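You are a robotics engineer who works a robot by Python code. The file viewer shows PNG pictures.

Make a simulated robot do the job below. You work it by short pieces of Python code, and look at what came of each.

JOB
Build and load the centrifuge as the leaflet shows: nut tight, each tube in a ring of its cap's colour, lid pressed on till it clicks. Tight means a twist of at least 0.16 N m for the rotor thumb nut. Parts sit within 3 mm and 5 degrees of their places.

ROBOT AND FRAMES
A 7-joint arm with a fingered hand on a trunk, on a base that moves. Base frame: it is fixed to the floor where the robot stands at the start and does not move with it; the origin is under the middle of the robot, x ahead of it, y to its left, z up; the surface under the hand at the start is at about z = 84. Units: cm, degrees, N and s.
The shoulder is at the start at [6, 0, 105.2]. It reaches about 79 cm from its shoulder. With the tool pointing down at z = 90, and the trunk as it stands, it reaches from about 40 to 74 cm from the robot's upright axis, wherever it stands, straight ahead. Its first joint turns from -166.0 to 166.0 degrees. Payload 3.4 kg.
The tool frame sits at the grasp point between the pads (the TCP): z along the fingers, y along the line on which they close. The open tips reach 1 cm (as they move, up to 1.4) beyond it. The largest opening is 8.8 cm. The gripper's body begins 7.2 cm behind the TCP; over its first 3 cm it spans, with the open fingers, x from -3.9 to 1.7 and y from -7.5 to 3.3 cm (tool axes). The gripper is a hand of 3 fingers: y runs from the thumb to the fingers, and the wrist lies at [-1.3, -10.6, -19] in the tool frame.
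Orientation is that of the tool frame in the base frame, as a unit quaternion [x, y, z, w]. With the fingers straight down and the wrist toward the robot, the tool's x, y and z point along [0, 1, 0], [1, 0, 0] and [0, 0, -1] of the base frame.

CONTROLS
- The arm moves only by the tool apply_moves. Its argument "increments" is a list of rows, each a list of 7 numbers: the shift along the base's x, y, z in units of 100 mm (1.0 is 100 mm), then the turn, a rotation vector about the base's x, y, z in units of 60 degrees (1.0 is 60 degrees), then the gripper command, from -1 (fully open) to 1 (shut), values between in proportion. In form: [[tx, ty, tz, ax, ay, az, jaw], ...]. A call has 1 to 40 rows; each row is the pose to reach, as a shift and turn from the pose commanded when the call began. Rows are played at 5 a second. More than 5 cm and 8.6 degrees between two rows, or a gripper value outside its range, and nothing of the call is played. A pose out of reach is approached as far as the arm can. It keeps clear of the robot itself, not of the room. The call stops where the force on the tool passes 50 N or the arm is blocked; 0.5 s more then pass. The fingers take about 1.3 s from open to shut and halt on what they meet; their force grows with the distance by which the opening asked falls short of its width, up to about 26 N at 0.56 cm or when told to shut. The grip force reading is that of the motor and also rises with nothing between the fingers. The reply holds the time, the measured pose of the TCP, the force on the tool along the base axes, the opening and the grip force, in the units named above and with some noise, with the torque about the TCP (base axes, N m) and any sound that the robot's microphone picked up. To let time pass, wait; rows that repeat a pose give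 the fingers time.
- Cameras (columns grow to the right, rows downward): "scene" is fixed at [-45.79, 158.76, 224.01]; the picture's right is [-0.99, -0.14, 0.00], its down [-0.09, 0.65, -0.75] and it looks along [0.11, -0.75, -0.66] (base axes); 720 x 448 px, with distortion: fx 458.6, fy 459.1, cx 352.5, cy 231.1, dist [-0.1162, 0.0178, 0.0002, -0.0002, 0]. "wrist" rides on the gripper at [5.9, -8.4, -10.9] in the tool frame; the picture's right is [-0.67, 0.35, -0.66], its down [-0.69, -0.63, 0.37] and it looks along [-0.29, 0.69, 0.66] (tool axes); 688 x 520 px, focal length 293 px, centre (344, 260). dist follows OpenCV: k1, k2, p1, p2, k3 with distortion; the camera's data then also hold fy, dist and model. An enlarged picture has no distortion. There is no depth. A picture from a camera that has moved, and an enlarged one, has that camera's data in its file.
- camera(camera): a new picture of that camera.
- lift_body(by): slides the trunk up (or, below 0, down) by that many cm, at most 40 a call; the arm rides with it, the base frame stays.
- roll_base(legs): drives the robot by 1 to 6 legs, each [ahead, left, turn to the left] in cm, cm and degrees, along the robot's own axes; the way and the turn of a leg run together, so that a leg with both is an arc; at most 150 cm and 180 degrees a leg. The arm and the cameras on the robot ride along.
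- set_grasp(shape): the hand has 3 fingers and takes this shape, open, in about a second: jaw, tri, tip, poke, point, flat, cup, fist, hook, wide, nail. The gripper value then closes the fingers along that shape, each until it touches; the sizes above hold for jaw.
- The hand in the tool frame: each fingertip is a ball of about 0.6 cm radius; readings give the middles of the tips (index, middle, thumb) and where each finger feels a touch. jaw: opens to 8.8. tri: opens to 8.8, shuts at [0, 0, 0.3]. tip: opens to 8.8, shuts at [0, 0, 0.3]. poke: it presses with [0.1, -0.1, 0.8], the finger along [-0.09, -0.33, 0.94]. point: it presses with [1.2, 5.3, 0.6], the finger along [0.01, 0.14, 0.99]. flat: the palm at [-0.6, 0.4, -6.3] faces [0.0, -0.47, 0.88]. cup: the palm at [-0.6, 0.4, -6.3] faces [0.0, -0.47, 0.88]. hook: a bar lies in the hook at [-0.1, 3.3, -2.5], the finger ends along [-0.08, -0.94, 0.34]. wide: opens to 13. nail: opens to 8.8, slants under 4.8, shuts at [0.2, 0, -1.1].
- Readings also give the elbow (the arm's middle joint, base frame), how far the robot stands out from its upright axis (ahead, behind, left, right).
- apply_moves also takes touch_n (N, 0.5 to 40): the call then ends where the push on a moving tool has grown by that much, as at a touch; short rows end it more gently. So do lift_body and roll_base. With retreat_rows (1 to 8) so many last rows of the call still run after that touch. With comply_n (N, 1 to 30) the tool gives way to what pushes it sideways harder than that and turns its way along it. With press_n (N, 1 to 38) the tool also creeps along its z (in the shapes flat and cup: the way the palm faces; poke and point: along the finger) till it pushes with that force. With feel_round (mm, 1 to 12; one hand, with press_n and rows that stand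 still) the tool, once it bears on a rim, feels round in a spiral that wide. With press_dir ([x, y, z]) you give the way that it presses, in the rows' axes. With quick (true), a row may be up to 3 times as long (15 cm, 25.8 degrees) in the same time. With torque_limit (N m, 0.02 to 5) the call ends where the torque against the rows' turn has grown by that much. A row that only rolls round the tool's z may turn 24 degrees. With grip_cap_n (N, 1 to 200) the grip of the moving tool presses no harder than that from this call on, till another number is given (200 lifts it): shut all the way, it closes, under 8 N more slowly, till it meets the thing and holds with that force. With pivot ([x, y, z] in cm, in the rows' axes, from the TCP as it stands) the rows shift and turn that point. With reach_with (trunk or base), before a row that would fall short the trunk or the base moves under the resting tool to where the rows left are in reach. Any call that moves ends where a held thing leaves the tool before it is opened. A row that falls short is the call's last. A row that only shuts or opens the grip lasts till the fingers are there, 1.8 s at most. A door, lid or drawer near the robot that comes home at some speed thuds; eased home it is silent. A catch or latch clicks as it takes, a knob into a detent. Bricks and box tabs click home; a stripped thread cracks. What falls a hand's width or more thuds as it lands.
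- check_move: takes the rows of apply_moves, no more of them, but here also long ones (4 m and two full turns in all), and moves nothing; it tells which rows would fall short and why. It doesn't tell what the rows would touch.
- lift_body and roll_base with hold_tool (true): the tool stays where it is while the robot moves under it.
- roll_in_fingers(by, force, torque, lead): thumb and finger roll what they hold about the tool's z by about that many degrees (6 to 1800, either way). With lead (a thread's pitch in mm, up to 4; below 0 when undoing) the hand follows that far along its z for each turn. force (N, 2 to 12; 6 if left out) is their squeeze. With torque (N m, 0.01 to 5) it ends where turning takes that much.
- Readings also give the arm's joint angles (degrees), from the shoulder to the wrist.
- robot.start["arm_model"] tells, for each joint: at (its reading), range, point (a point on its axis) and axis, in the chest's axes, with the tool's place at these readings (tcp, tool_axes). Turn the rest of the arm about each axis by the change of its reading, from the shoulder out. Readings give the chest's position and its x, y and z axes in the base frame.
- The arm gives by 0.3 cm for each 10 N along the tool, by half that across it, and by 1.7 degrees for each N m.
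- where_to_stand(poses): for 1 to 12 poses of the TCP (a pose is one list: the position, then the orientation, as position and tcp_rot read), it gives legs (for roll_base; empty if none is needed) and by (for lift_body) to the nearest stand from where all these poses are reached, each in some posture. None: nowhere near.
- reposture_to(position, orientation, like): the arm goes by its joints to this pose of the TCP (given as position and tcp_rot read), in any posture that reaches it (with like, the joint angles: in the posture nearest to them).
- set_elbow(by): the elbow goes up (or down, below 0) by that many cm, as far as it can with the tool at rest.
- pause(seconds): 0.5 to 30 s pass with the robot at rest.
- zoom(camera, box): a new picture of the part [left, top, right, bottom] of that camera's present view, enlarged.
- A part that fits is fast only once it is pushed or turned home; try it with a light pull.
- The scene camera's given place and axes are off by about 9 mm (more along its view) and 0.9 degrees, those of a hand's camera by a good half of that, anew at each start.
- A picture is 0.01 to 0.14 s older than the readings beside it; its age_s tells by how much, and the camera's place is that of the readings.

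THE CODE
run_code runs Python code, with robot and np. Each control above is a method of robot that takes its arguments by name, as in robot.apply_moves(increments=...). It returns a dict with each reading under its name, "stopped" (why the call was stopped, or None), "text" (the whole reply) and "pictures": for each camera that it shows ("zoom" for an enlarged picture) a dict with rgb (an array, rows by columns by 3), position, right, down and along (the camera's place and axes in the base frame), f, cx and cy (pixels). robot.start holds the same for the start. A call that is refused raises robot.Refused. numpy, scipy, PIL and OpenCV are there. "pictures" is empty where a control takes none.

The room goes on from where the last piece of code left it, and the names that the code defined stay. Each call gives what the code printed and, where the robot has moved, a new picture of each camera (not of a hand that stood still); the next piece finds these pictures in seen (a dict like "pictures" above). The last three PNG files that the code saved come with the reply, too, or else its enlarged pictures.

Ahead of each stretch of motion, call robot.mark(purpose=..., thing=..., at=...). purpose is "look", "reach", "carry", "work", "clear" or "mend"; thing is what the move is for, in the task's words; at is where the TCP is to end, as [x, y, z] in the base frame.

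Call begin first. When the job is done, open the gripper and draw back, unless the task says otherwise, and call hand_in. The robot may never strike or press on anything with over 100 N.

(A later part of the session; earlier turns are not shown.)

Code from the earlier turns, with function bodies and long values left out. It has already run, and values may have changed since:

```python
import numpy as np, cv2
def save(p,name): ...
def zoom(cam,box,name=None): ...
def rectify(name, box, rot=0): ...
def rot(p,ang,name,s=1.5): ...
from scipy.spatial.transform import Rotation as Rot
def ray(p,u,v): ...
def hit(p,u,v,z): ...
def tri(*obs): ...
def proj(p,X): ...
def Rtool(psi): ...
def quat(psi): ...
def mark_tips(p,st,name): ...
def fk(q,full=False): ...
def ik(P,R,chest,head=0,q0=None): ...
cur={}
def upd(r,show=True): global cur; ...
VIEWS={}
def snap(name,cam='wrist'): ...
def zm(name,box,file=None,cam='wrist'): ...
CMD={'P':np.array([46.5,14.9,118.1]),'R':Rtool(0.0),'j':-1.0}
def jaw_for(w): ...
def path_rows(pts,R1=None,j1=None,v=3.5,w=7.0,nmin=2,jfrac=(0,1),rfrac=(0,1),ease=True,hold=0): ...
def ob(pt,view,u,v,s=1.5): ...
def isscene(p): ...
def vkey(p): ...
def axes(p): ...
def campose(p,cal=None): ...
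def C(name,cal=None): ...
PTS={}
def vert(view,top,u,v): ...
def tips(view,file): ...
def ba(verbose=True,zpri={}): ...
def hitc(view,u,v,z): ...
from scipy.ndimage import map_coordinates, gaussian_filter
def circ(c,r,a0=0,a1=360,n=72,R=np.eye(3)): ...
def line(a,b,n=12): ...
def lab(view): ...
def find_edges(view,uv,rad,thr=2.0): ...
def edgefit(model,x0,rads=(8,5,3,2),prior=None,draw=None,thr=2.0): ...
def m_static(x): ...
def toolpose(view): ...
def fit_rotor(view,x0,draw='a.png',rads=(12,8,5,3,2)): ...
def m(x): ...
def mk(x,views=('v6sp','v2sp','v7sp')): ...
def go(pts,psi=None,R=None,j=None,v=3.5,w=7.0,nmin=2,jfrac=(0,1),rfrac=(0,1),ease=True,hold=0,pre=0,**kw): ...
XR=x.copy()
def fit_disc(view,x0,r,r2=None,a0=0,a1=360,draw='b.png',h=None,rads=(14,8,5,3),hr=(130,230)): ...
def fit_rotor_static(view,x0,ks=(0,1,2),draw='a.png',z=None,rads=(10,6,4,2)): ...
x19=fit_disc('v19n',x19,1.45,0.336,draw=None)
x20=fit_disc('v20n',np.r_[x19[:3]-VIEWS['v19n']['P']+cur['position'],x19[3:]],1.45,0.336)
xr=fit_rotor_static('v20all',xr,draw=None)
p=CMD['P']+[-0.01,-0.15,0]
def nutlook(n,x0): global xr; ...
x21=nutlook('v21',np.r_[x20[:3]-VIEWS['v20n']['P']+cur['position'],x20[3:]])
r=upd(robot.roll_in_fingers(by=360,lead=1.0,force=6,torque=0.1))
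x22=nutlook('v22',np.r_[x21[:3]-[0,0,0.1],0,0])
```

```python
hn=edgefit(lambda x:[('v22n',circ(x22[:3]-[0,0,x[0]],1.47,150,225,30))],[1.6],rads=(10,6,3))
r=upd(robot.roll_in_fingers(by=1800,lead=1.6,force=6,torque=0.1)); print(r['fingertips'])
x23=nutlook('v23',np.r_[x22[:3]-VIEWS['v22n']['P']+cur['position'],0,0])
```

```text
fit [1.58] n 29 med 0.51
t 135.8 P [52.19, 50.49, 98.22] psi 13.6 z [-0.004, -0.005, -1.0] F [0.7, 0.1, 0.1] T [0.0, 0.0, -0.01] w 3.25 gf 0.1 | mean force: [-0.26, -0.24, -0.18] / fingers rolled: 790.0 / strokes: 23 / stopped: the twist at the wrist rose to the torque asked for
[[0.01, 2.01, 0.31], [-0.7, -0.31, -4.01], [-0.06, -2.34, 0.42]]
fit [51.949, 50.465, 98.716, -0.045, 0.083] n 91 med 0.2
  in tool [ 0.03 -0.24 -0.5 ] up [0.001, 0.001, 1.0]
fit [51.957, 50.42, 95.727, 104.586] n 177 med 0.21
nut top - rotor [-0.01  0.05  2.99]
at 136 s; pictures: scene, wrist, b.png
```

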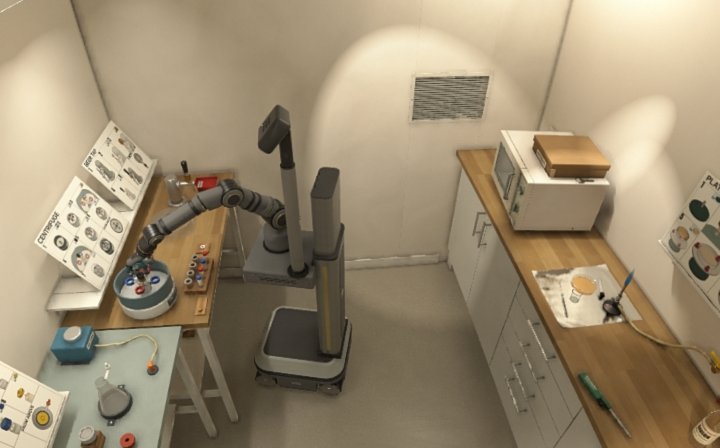

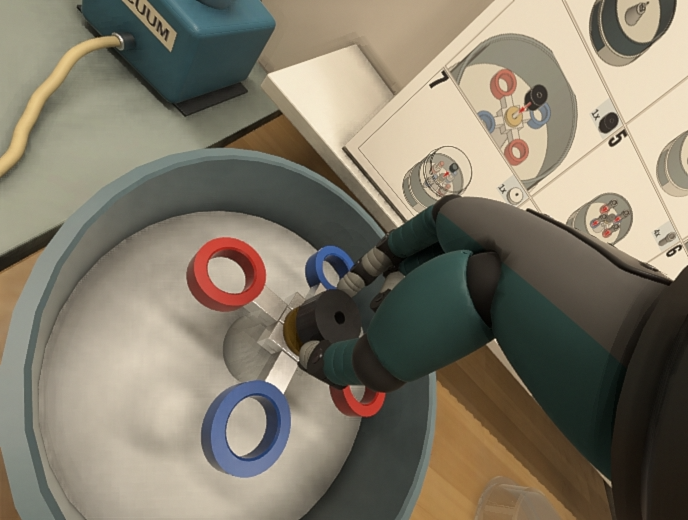

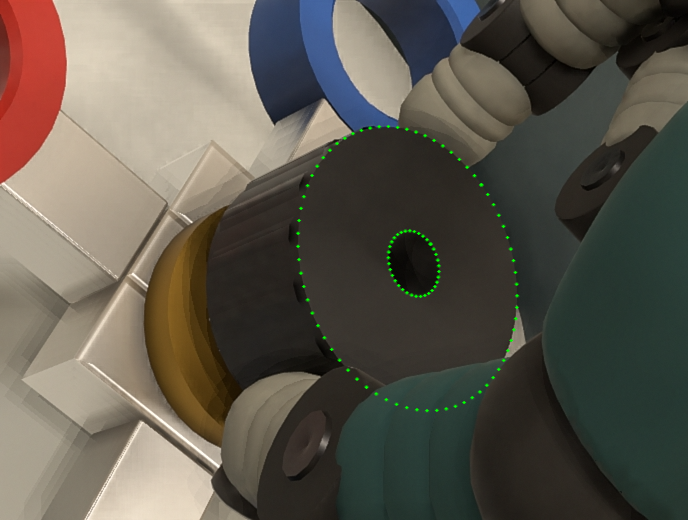

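```python
s=zoom('scene',[190,295,214,320],'a.png')
uv=proj(C('sb') if False else C(seen['scene']),[51.9,50.3,97.5]); print(uv)
s=zoom('scene',[int(uv[0])-14,int(uv[1])-12,int(uv[0])+14,int(uv[1])+12],'b.png')
s=zoom('wrist',[480,60,640,180],'c.png')
```

```text
[140.9  276.78]
at 136 s; pictures: a.png, b.png, c.png
```

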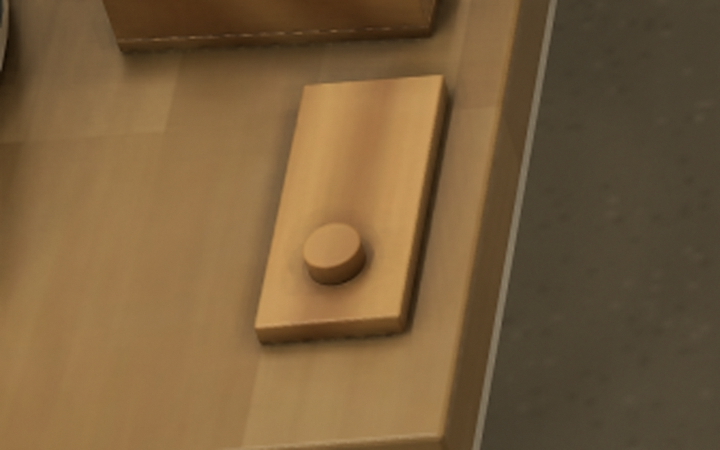

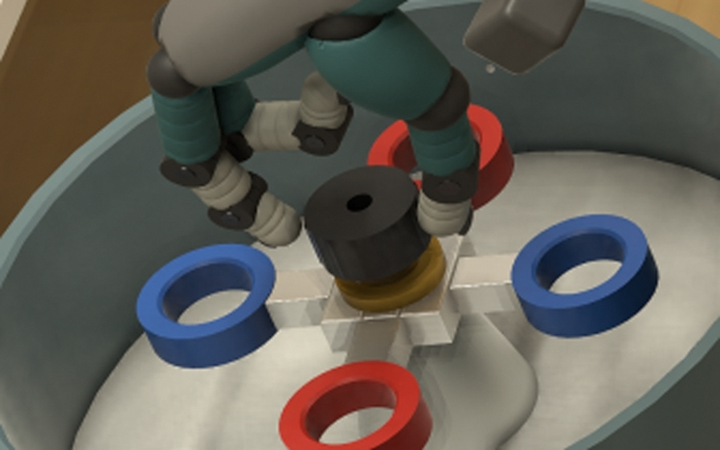

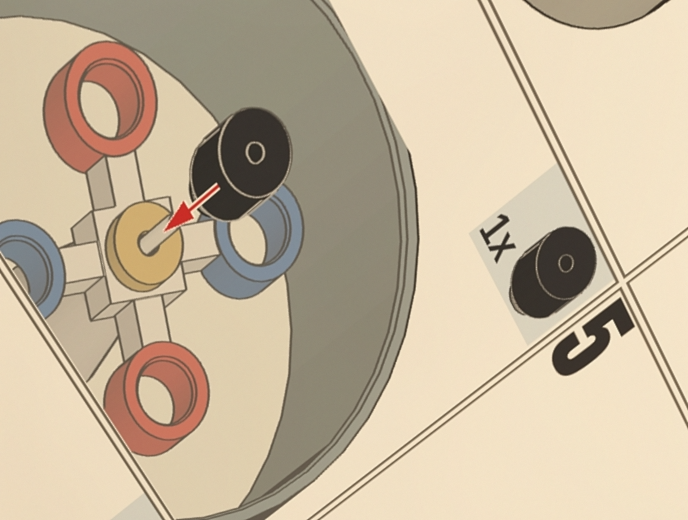

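```python
CMD['P']=np.array(cur['position']); CMD['R']=Rot.from_quat(cur['tcp_rot']).as_matrix(); CMD['j']=jaw_for(3.25)
r=upd(robot.apply_moves(increments=[[0,0,0,0,0,0,1.0]]*4,grip_cap_n=24)); CMD['j']=1.0; print(r['fingertips'])
T0=r['torque']
piv=CMD['R']@np.array([0.03,-0.22,0])
rows=[[0,0,0,0,0,-1.5*(i+1)/60,1.0] for i in range(26)]
r=upd(robot.apply_moves(increments=rows,torque_limit=0.22,pivot=[float(v) for v in piv])); print(r['fingertips'])
x24=nutlook('v24',np.r_[x23[:3],0,0])
```

```text
t 137.3 P [52.05, 50.3, 98.02] psi 13.8 z [-0.004, -0.005, -1.0] F [1.0, 0.9, 0.3] T [-0.02, 0.0, 0.07] w 1.93 gf 23.8 | mean force: [0.41, 0.13, 0.14] / touch: [[0.04, 1.09, 0.27], -, [-0.06, -1.65, 0.2]] / joints allow a turn about the tool's z of: [50.0, -80.0]
[[0.03, 1.5, 0.34], [-0.79, -0.38, -4.46], [-0.06, -1.91, 0.18]]
t 143.0 P [52.23, 50.62, 98.17] psi -10.0 z [0.002, 0.001, -1.0] F [2.6, 5.3, -0.1] T [0.01, -0.06, 0.26] w 1.85 gf 24.1 | touch: [[-0.05, 1.38, 0.31], -, [-0.08, -1.41, 0.18]] / joints allow a turn about the tool's z of: [20.0, -110.0] / stopped in row 19: the torque grew by the amount asked; the commanded pose is now the measured one
[[0.11, 1.52, 0.34], [-0.69, -0.16, -4.95], [-0.03, -1.87, 0.19]]
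fit [52.013, 50.386, 98.7, -0.011, 0.029] n 75 med 0.11
  in tool [-0.27 -0.17 -0.53] up [0.0, 0.0, 1.0]
fit [52.002, 50.336, 95.723, 104.697] n 139 med 0.24
nut top - rotor [0.01 0.05 2.98]
at 143 s; pictures: scene, wrist, b.png
```

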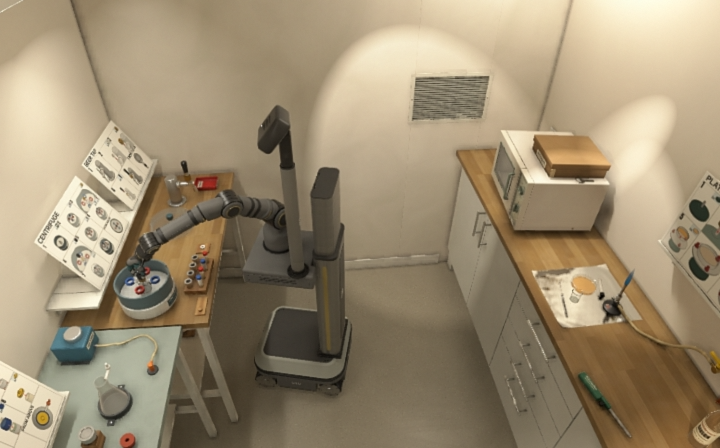

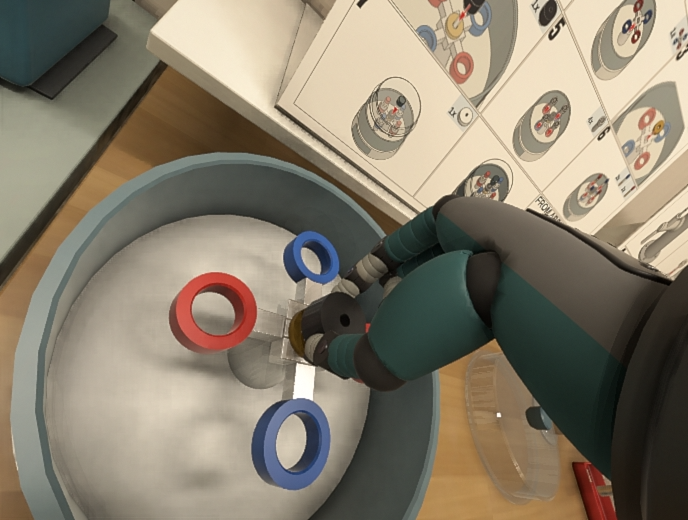

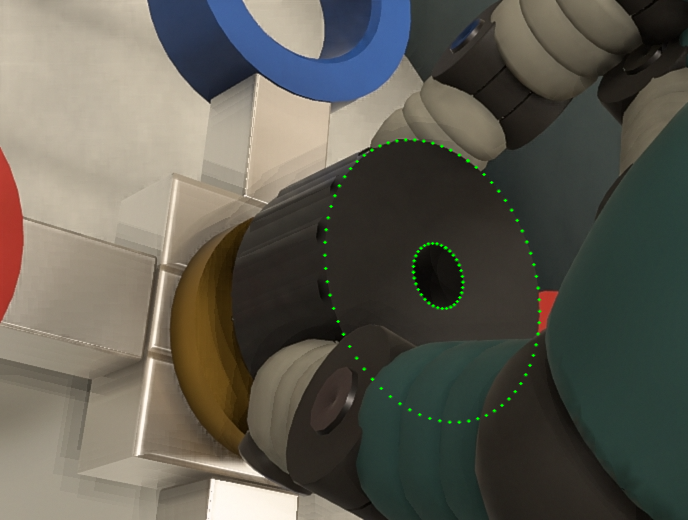

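```python
ob('b4','v18r',415,143,2);ob('b3','v18r',535,420,2);ob('b3','z2',272,294,2);ob('t4','v18r',452,333,3);ob('t4','z2',348,326,3)
ba(('b','t4'))
xb=edgefit(lambda x:[(v,circ(x[:3],x[3])) for v in ('v18r','v11r')]+[(v,circ(x[:3],x[4])) for v in ('v18r','v11r')],np.r_[PTS['b4'],1.5,0.95],draw=None)
b=edgefit(lambda x:[('v11r',circ(x[:3],x[3])),('v11r',circ(x[:3],x[4]))],np.r_[xb],prior=lambda y:(y[3]-xb[3])*1e4)
print('flange h',edgefit(lambda x:[('v11r',circ(b[:3]-[0,0,x[0]],b[3],120,220,30))],[1.1],rads=(14,8,4)))
def sil(view,c,r,z0,z1,axis=np.array([0,0,1.]),n=14):
    o=C(view)['position']; c=np.array(c,float); d=o-c; d-=axis*(d@axis); D=np.linalg.norm(d); d/=D; t=np.cross(axis,d); ca=r/D; sa=np.sqrt(1-ca*ca)
    return [(view,line(c+r*(ca*d+s*sa*t)+z0*axis,c+r*(ca*d+s*sa*t)+z1*axis,n)) for s in (1,-1)]
print('body r',edgefit(lambda x:sil('v11r',b[:3],x[0],-2.5,-3.3),[1.1],rads=(10,6,3),draw='a.png'))
xr10=fit_rotor_static('v10all',XR,draw=None); cb=xr10[:3]+5.01*np.array([np.cos(np.radians(xr10[3]+90)),np.sin(np.radians(xr10[3]+90)),0])
print('ring chamfer',edgefit(lambda x:[('v10all',circ(cb,x[0]))],[1.3],rads=(4,3,2)))
print('ring inner',edgefit(lambda x:[('v10all',circ(cb-[0,0,1.0],x[0],-60,60))],[1.17],rads=(6,3,2),draw='b.png'))
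ch=np.array(cur['chest position']);print(ch)
for n,P,psi in [('b1',[39.6,29.4,89.7],57),('b4',[36.8,43.1,89.7],60),('t1',[35.2,27.9,91.5],57),('t1',[35.2,27.9,100],57),('t2',[34.2,32.5,91.5],57),('far',[56.8,51.5,103],57),('far',[56.8,51.5,106],57),('farred',[50.6,55.1,106],57)]:
    q,e=ik(P,Rtool(psi),ch); print(n,np.round(q),round(e,2))
```

```text
mount t [-0.19  0.11  0.03] +- [0.08 0.07 0.11] r deg [-0.51  0.22 -0.3 ] +- [0.11 0.11 0.11] scene [-0.43 -0.43  0.57] [-0.35  0.   -0.22] cost 35.1 82
  b3 [37.92 38.31 89.85] +- [0.18 0.14 0.17]
  b4 [36.82 43.01 89.93] +- [0.13 0.09 0.14]
  blue1 [60.27 32.5  86.7 ] +- [0.16 0.11 0.29]
  blue2 [68.57 27.01 86.86] +- [0.16 0.09 0.21]
  t4 [32.15 42.02 92.39] +- [0.23 0.14 0.19]
  tips [array([1.55, 2.54]), array([1.55, 9.67])]
fit [36.777, 43.033, 89.99, 1.486, 0.965] n 286 med 0.26
fit [36.758, 43.05, 90.009, 1.486, 0.965] n 144 med 0.01
fit [1.191] n 28 med 0.01
flange h [1.19]
fit [1.094] n 28 med 0.19
body r [1.09]
fit [51.945, 50.267, 95.804, 104.64] n 215 med 0.24
fit [1.267] n 62 med 0.06
ring chamfer [1.27]
fit [1.107] n 70 med 0.48
ring inner [1.11]
[ -0.04  14.4  105.22]
b1 [ -11.    8.    0.  133.   67.   28. -104.] 0.0
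b4 [-32.  14.   4. 125.  63.  15. -83.] 0.0
t1 [ -12.   -4.   -3.  142.   63.   30. -101.] 0.0
t1 [-15. -16.  -5. 135.  40.  41. -73.] 0.0
t2 [-22.  -4.  -2. 142.  65.  23. -94.] 0.0
far [-30.  52.   2.  38.  17.  57. -31.] 0.0
far [-31.  56.   2.  25.  15.  65. -28.] 0.0
farred [-37.  40.   1.  52.  13.  53. -24.] 0.0
at 143 s; pictures: a.png, b.png
```

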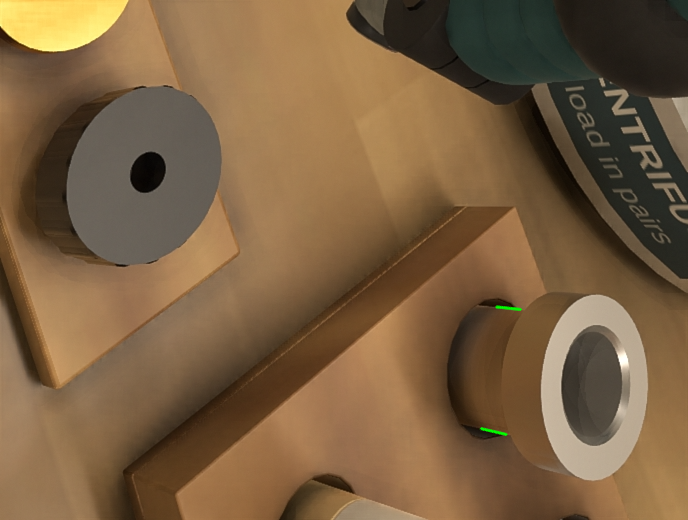

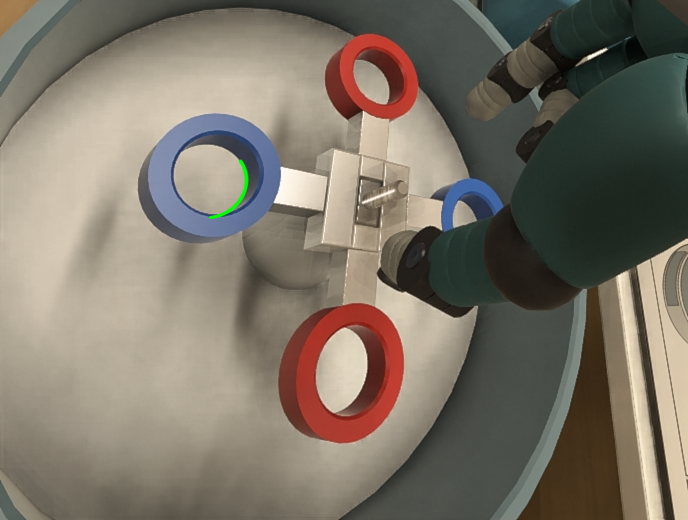

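```python
CMD['P']=np.array(cur['position']); CMD['R']=Rot.from_quat(cur['tcp_rot']).as_matrix()
robot.mark(purpose='clear',thing='rotor thumb nut',at=[52,50.4,101.5])
r=go([52.0,50.3,101.3],j=jaw_for(4.2),pre=(jaw_for(4.2),1),v=2.0,grip_cap_n=9)
robot.mark(purpose='reach',thing='bucket 1',at=[36.8,43.05,89.8])
r=go([[42,45.6,101.3],[37.2,43.2,97],[36.8,43.07,91.8]],psi=60,rfrac=(0,0.8),v=3.0); print(r['joint angles'],r['fingertips'])
snap('v25'); a=zm('v25b',[255,270,375,380],'a.png')
xb=fit_disc('v25b',[36.78,43.04,90.0],1.486,0.965)
```

```text
t 146.0 P [51.79, 50.25, 101.31] psi -10.1 z [0.003, -0.0, -1.0] F [1.0, 0.0, -0.1] T [-0.02, -0.03, -0.02] w 4.24 gf 0.1 | joints allow a turn about the tool's z of: [20.0, -110.0]
   cmd [ 52.   50.3 101.3] off [-0.21 -0.05  0.01]
t 149.8 P [36.7, 42.95, 91.84] psi 59.5 z [0.0, 0.0, -1.0] F [-0.8, -0.7, -0.5] T [0.01, -0.03, -0.01] w 4.24 gf 0.1 | joints allow a turn about the tool's z of: [10.0, -180.0]
   cmd [36.8  43.07 91.8 ] off [-0.1  -0.12  0.04]
[-30.2, 10.4, 5.5, 124.3, 51.4, 17.1, -70.1] [[-0.05, 2.69, 0.4], [-0.69, -0.39, -3.94], [0.02, -2.76, 0.16]]
fit [36.784, 42.954, 89.971, -0.008, 0.007] n 99 med 0.24
  in tool [-0.07  0.05  1.87] up [0.0, 0.0, 1.0]
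at 150 s; pictures: scene, wrist, a.png, b.png
```

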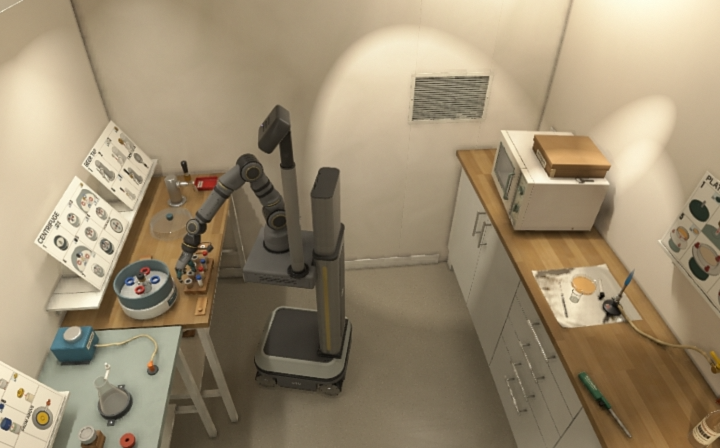

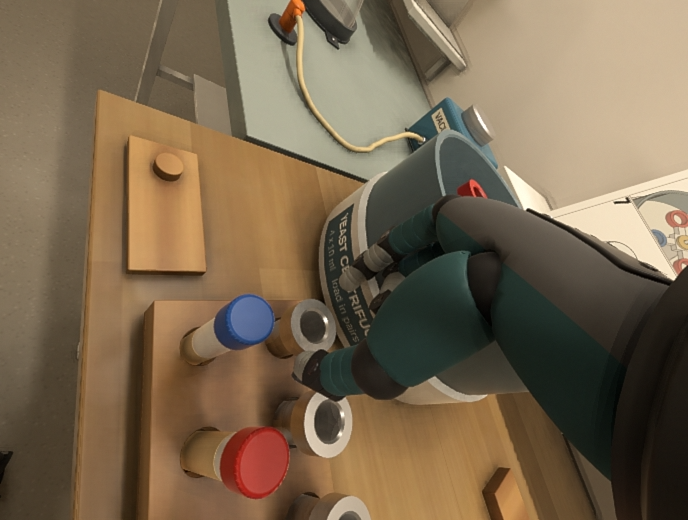

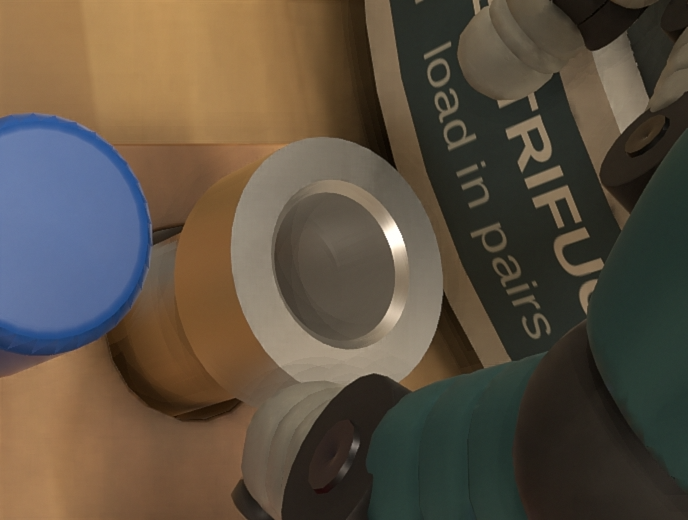

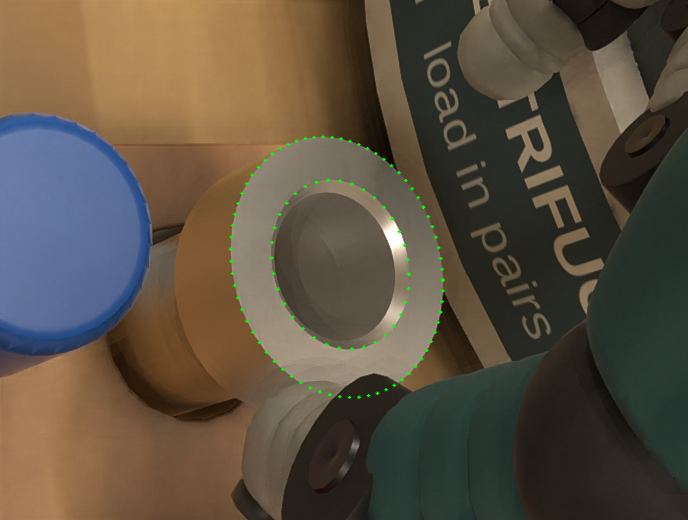

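```python
a=zm('v25r',[170,280,400,520],'c.png')
def intool(view,X):
    P,Rt=toolpose(view); return Rt.T@(np.array(X[:3])-P)
def grab(view,X,want,cap=8):
    d=CMD['R']@(intool(view,X)-np.array(want)); p=CMD['P']+d
    r=go([[p[0],p[1],CMD['P'][2]+d[2]*0.4],p],v=0.8,touch_n=3)
    if r['stopped']: return r
    r=go(CMD['P'],j=1.0,nmin=1,hold=3,grip_cap_n=cap); print(r['fingertips']); return r
r=grab('v25',xb,[0.03,-0.17,-0.2])
snap('v26'); a=zm('v26b',[255,260,385,380])
xb=fit_disc('v26b',xb,1.486,0.965)
```

```text
t 151.3 P [36.79, 42.98, 89.69] psi 59.5 z [0.001, -0.002, -1.0] F [-0.2, 0.3, -0.7] T [-0.03, 0.02, 0.03] w 4.24 gf 0.1 | joints allow a turn about the tool's z of: [10.0, -180.0]
   cmd [36.99 43.21 89.73] off [-0.2  -0.23 -0.04]
t 153.2 P [36.77, 43.0, 89.69] psi 59.5 z [0.0, 0.0, -1.0] F [0.4, -0.7, -0.1] T [-0.02, 0.0, -0.02] w 2.52 gf 8.2 | mean force: [0.15, 0.04, 0.22] / touch: [[0.12, 1.32, 0.28], -, [-0.01, -1.62, 0.23]] / joints allow a turn about the tool's z of: [10.0, -180.0]
   cmd [36.99 43.21 89.73] off [-0.22 -0.21 -0.04]
[[0.08, 1.62, 0.26], [-0.68, -0.35, -4.8], [0.09, -2.12, 0.19]]
fit [37.166, 43.063, 89.499, -4.156, -14.255] n 55 med 0.81
  in tool [-0.31  0.26  0.19] up [-0.246, 0.072, 0.967]
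at 153 s; pictures: scene, wrist, c.png, b.png
```

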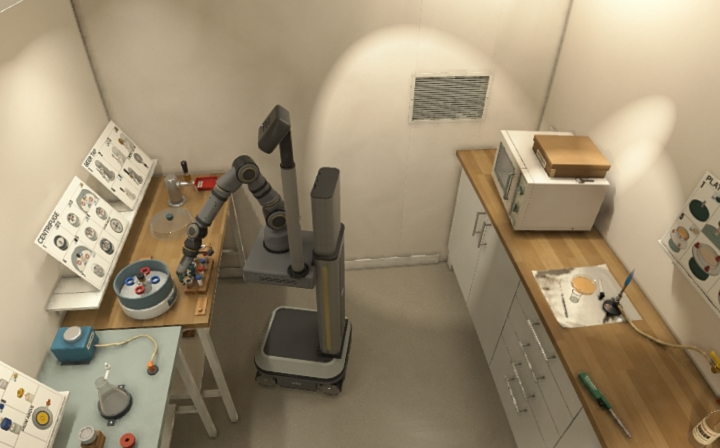

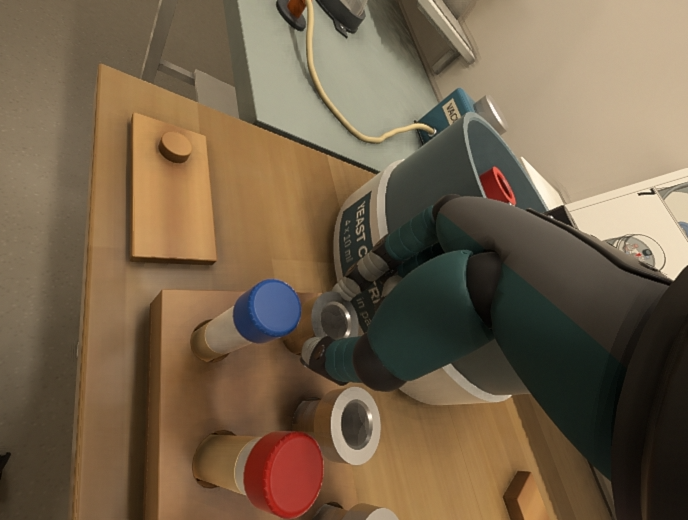

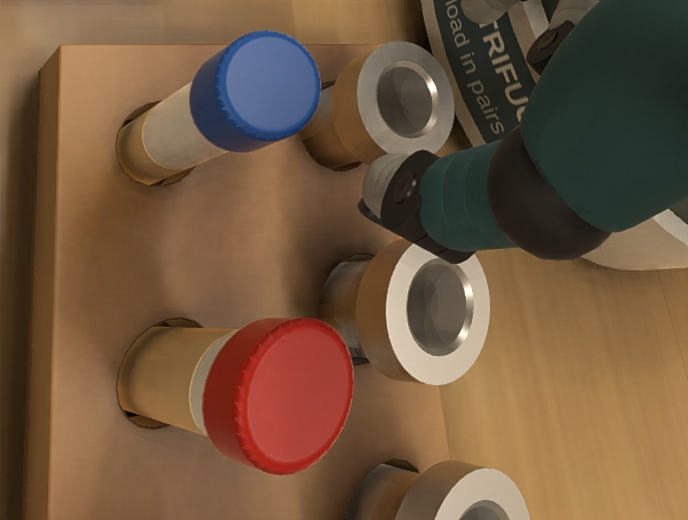

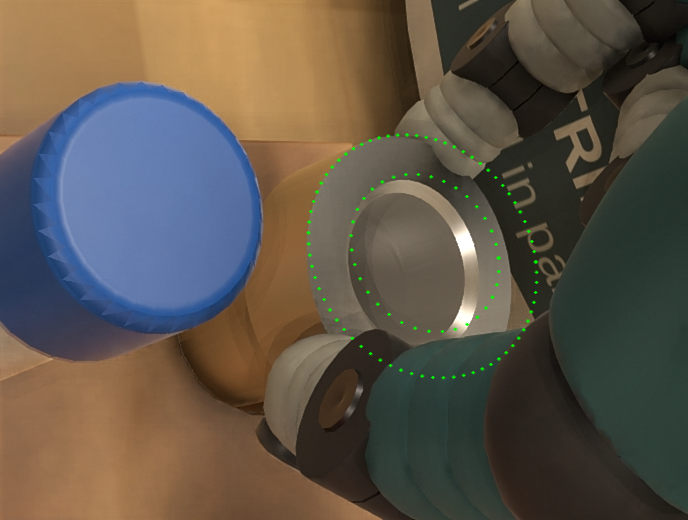

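```python
def grad_img(view):
    L=lab(view); g=0
    for c in range(3):
        gy,gx=np.gradient(gaussian_filter(L[...,c],1.2)); g=g+gx**2+gy**2
    return np.minimum(np.sqrt(g),3.0)
def coarse(view,c,radii,span=0.5,step=0.04):
    G=grad_img(view); cam=C(view); best=(-1,None); base=np.vstack([circ([0,0,0],r,n=48) for r in radii])
    for dx in np.arange(-span,span+1e-6,step):
        for dy in np.arange(-span,span+1e-6,step):
            uv=proj(cam,base+np.array(c[:3])+[dx,dy,0]); s=map_coordinates(G,[uv[:,1]-.5,uv[:,0]-.5],order=1).mean()
            if s>best[0]: best=(s,np.array(c[:3])+[dx,dy,0])
    return best[1]
xb=fit_disc('v26b',coarse('v26b',[36.78,42.95,89.9],(1.486,0.965)),1.486,0.965,rads=(6,4,3,2),draw='a.png')
tb=intool('v26b',xb)
RC=np.array([51.93,50.27,95.76]); RY=104.65
def ring(k,c=None,y=None):
    c=RC if c is None else c; y=RY if y is None else y
    a=np.radians(y+90*k); return np.array(c[:3])+5.01*np.array([np.cos(a),np.sin(a),0])
print([ring(k) for k in range(4)])
tg=ring(3)-CMD['R']@tb; print(tg)
robot.mark(purpose='carry',thing='bucket 1',at=[float(tg[0]),float(tg[1]),96.75])
p=CMD['P']
r=go([[p[0],p[1],93],[p[0]+.1,p[1],97],[39.5,43.8,103.5],[51,47.5,105],[tg[0],tg[1],103.2]],v=3.0); print(r['fingertips'],r['joint angles'])
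snap('v27'); a=zm('v27b',[215,265,385,400],'b.png'); a=zm('v27all',[60,220,400,520],'c.png')
```

```text
fit [36.731, 42.769, 89.799, 1.79, -0.391] n 80 med 0.2
  in tool [-0.08 -0.22 -0.11] up [-0.007, -0.031, 0.999]
[array([50.66, 55.12, 95.76]), array([47.08, 49.  , 95.76]), array([53.2 , 45.42, 95.76]), array([56.78, 51.54, 95.76])]
[56.81 51.77 95.65]
t 157.1 P [56.63, 51.71, 103.17] psi 59.5 z [-0.001, -0.002, -1.0] F [-0.1, 0.1, -0.5] T [0.01, -0.05, 0.02] w 2.5 gf 7.5 | touch: [[0.16, 1.32, 0.39], -, [0.07, -1.58, 0.23]] / joints allow a turn about the tool's z of: [60.0, 0.0]
   cmd [ 56.81  51.77 103.2 ] off [-0.18 -0.06 -0.03]
[[0.08, 1.62, 0.26], [-0.67, -0.17, -4.92], [0.03, -2.09, 0.16]] [-32.5, 54.4, -5.3, 33.3, 24.4, 60.9, -34.8]
at 157 s; pictures: scene, wrist, a.png, b.png, c.png
```

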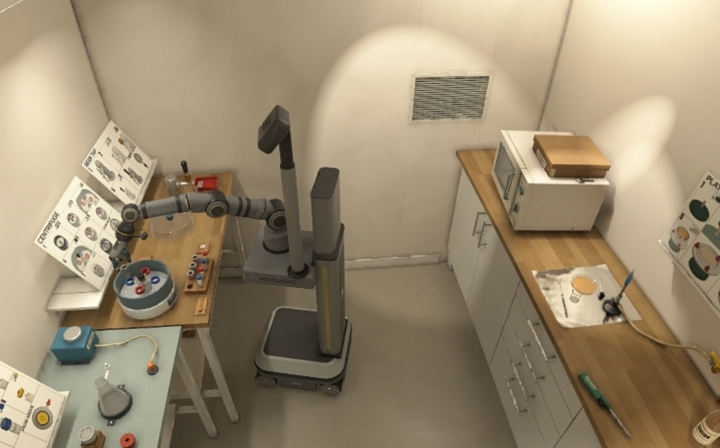

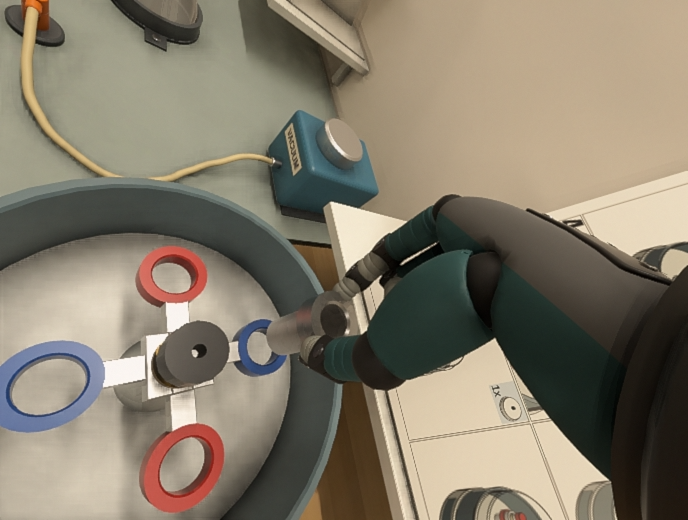

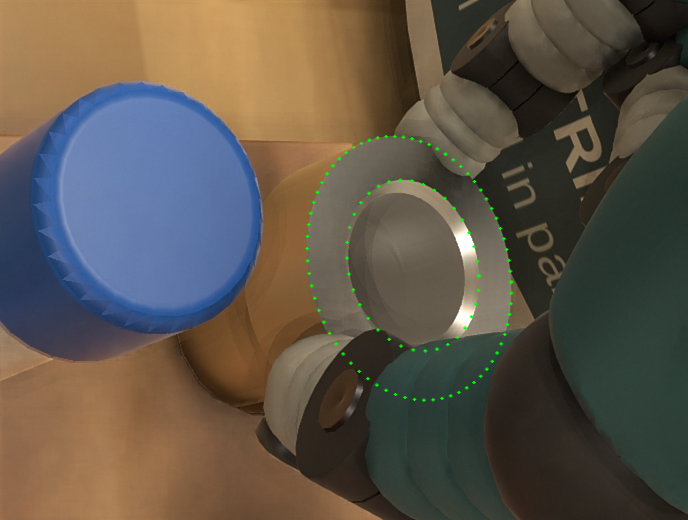

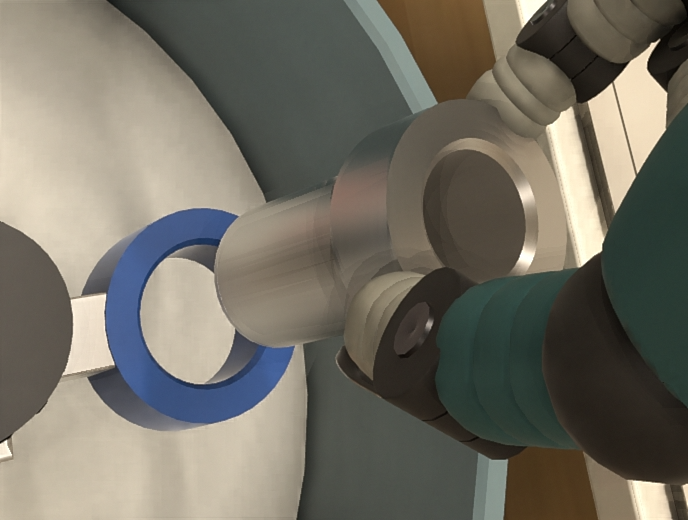

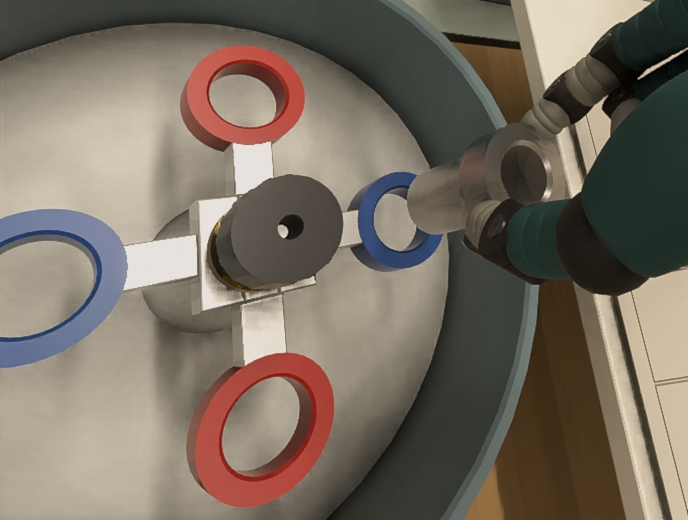

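```python
def az(view,c):
    d=C(view)['position']-np.array(c[:3]); return np.degrees(np.arctan2(d[1],d[0]))
def fit_bucket(view,x0,L=None,draw='a.png',rads=(10,6,4,2)):
    a=az(view,x0)
    def m(x):
        R=Rot.from_euler('xy',x[3:5],degrees=True).as_matrix(); u=R[:,2]; l=L or x[5]
        return [(view,circ(x[:3],1.486,a-190,a+10,50,R=R)),(view,circ(x[:3],0.965,a-200,a+40,50,R=R)),(view,circ(x[:3]-l*u,1.09,a-75,a+75,30,R=R)),(view,circ(x[:3]-1.19*u,1.486,a-80,a-10,15,R=R))]+sil(view,x[:3],1.094,-3.0,-4.8,u)
    x=edgefit(m,x0 if L is None else x0[:5],rads=rads,draw=draw)
    u=Rot.from_euler('xy',x[3:5],degrees=True).as_matrix()[:,2]; B=x[:3]-u*(L or x[5])
    print('  top in tool',intool(view,x),'up',u.round(3).tolist(),'bottom',B); return x,B,u
P_,R_=toolpose('v27b')
xb,B,u=fit_bucket('v27b',np.r_[coarse('v27b',P_+R_@tb,(1.486,0.965),0.2),0,0,5.5],rads=(16,10,6,4,2))
xr=fit_rotor_static('v27all',np.r_[RC,RY],ks=(0,1,2,3),draw='b.png'); print(ring(3,xr,xr[3])-B)
```

```text
fit [56.497, 51.473, 103.346, 2.33, 0.749, 4.895] n 156 med 0.23
  top in tool [-0.01 -0.27 -0.18] up [0.013, -0.041, 0.999] bottom [56.43 51.67 98.46]
fit [51.822, 50.339, 95.72, 104.648] n 244 med 0.23
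[ 0.24 -0.07 -2.74]
at 157 s; pictures: a.png, b.png
```

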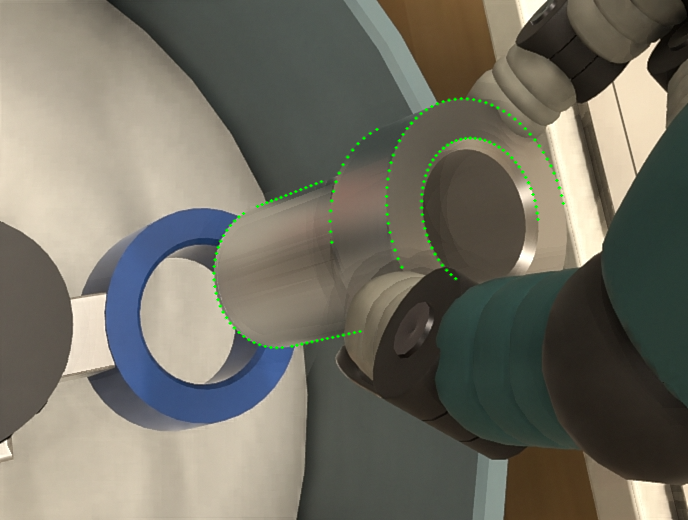

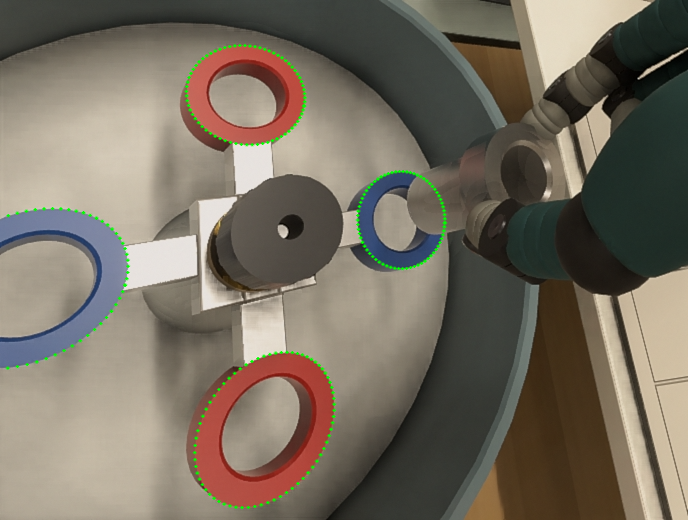

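```python
def insert(view,top,u,target_xy,dz_clear,dz_end,touch=2.5,v=0.55,frac=1.0):
    P,Rt=toolpose(view); rv=np.cross(u,[0,0,1.])*frac; Q=Rot.from_rotvec(rv).as_matrix()
    off=Q@(np.array(top[:3])-P); d=np.array(target_xy[:2])-(P+off)[:2]; p=CMD['P']+[d[0],d[1],0]
    print('  shift',d,'tilt',np.degrees(rv))
    f=min(0.9,abs(dz_clear/dz_end))
    return go([p+[0,0,dz_clear],p+[0,0,dz_end]],R=Q@CMD['R'],rfrac=(0,f*0.9),v=v,touch_n=touch,ease=False)
r=insert('v27b',xb,u,ring(3,xr,xr[3]),-1.6,-6.7); print(r['fingertips'])
snap('v28'); a=zm('v28b',[255,260,385,380],'b.png'); a=zm('v28all',[100,180,420,500])
xr=fit_rotor_static('v28all',np.r_[RC,RY],ks=(0,1,2),draw='c.png')
P_,R_=toolpose('v28b'); x=fit_disc('v28b',coarse('v28b',P_+R_@intool('v27b',xb),(1.486,0.965),0.2),1.486,0.965,rads=(6,4,3,2),draw='a.png'); print(x[:3]-ring(3,xr,xr[3]))
```

```text
shift [0.17 0.13] tilt [-2.33 -0.75  0.  ]
t 160.7 P [56.95, 51.9, 96.7] psi 59.5 z [0.014, -0.039, -0.999] F [0.6, -0.6, 0.7] T [0.0, -0.02, 0.05] w 2.44 gf 8.1 | touch: [[0.0, 1.36, 0.27], -, [-0.03, -1.6, 0.16]] / joints allow a turn about the tool's z of: [70.0, -10.0] / stopped in row 13: the force on the tool changed by as much as was asked; the commanded pose now lies on the row's line, as far along as the tool got
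   cmd [56.99 51.9  96.73] off [-0.04  0.   -0.03]
[[0.03, 1.57, 0.3], [-0.67, -0.17, -4.92], [0.0, -2.06, 0.23]]
fit [51.98, 50.309, 95.734, 105.251] n 145 med 0.26
fit [56.793, 51.611, 96.988, -0.783, 1.438] n 78 med 0.24
  in tool [-0.02 -0.34 -0.28] up [0.025, 0.014, 1.0]
[-0.02 -0.02  1.25]
at 161 s; pictures: scene, wrist, b.png, c.png, a.png
```

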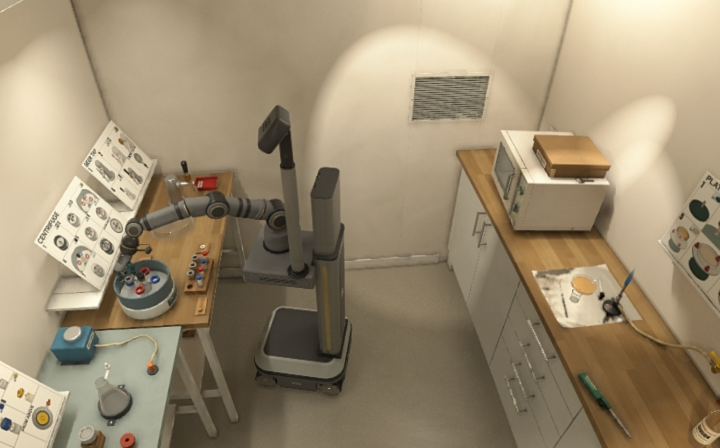

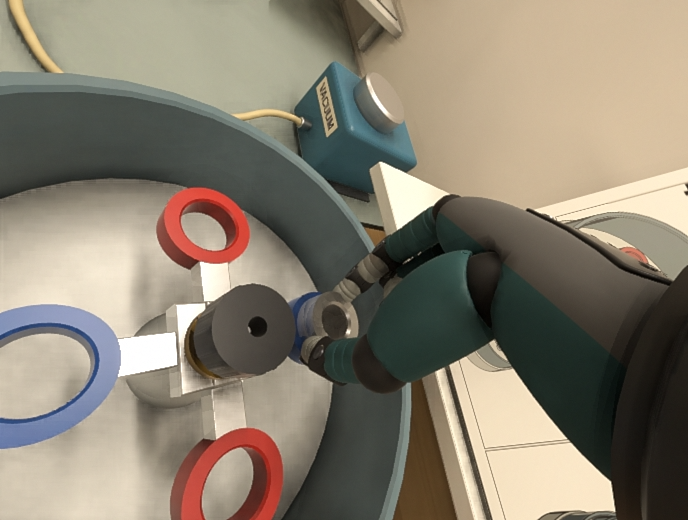

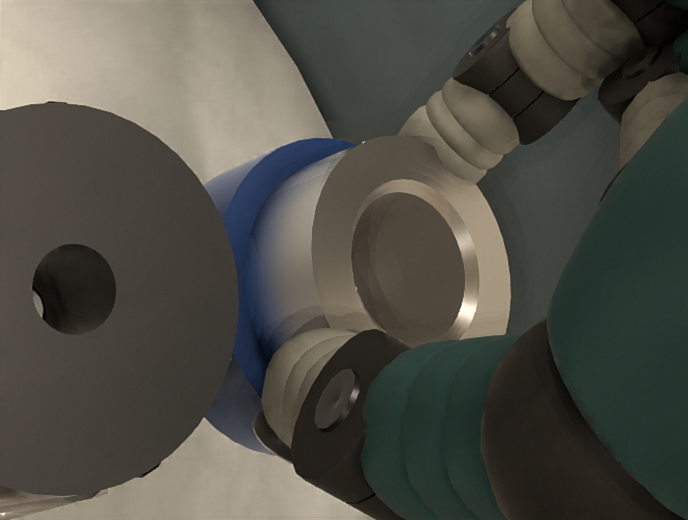

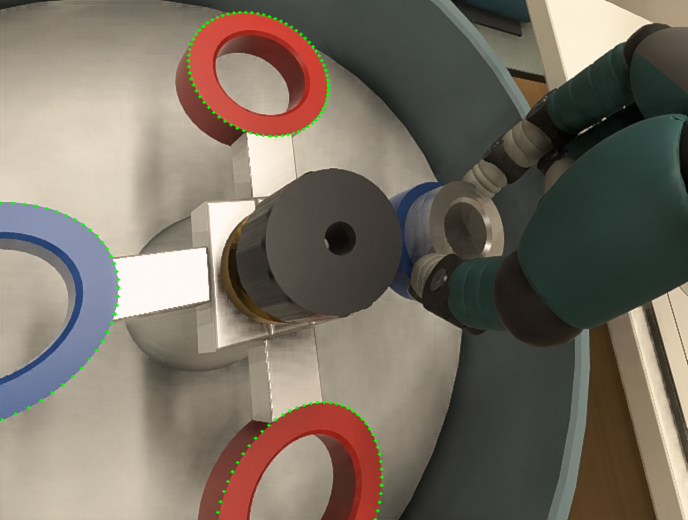

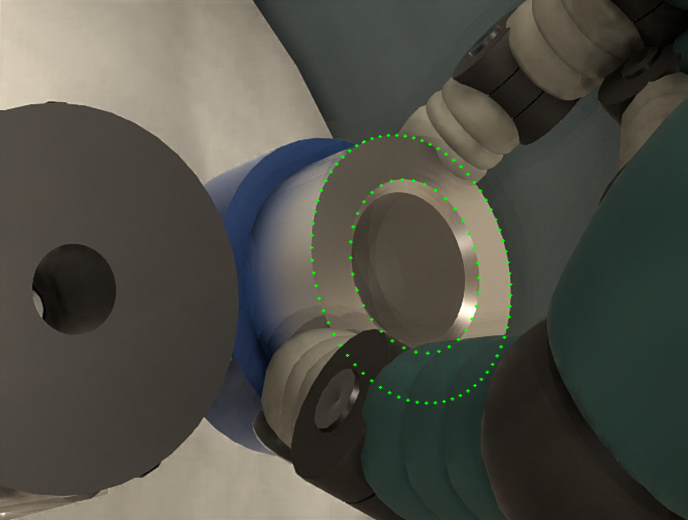

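```python
x=fit_disc('v25r',coarse('v25r',[37.8,38.4,89.97],(1.486,0.965),0.4),1.486,0.965,rads=(6,4,3,2),draw=None); B3=x[:3]+[0.1,0.12,0]
def release_and_go(thing,nxt,X,zc=101.0,w=4.2,wn=4.2,psi=58,zabove=1.85):
    p=CMD['P'].copy()
    robot.mark(purpose='clear',thing=thing,at=[float(p[0]),float(p[1]),zc])
    go([p[0],p[1],zc-0.5],j=jaw_for(w),pre=(jaw_for(w),1),v=2.2)
    robot.mark(purpose='reach',thing=nxt,at=[float(v) for v in X[:3]])
    p=CMD['P']; X=np.array(X[:3]); mid=0.35*p+0.65*X
    r=go([[mid[0],mid[1],zc+0.5],[X[0]+0.3,X[1]+0.3,X[2]+7],[X[0],X[1],X[2]+zabove]],psi=psi,j=jaw_for(wn),rfrac=(0,0.7),v=3.2); print(r['joint angles']); return r
r=release_and_go('bucket 1','bucket 2',B3+[0.08,0.14,0])
snap('v29'); a=zm('v29b',[255,270,375,380]); a=zm('v29r',[170,280,400,520],'a.png')
xb=fit_disc('v29b',coarse('v29b',B3,(1.486,0.965),0.4),1.486,0.965,rads=(6,4,3,2))
s=zm('s29',[120,258,168,298],'c.png',cam='scene')
```

```text
fit [37.75, 38.382, 89.926, -0.046, -0.347] n 98 med 0.02
  in tool [-3.23 -3.4   1.91] up [-0.006, 0.001, 1.0]
t 162.7 P [56.84, 51.78, 100.46] psi 59.5 z [0.014, -0.039, -0.999] F [-0.3, -0.4, -0.2] T [0.02, -0.01, 0.0] w 4.17 gf 0.1 | joints allow a turn about the tool's z of: [60.0, 0.0]
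   cmd [ 56.99  51.9  100.5 ] off [-0.15 -0.12 -0.04]
t 165.9 P [37.81, 38.51, 91.66] psi 58.0 z [-0.002, -0.001, -1.0] F [0.0, -0.6, -0.3] T [-0.01, -0.02, -0.01] w 4.17 gf 0.0 | joints allow a turn about the tool's z of: [10.0, -190.0]
   cmd [37.93 38.64 91.78] off [-0.12 -0.13 -0.12]
[-25.6, 7.4, 2.7, 128.0, 57.3, 20.4, -80.2]
fit [37.723, 38.31, 89.859, -0.122, 0.246] n 93 med 0.21
  in tool [-0.03 -0.21  1.8 ] up [0.004, 0.002, 1.0]
at 166 s; pictures: scene, wrist, a.png, b.png, c.png
```

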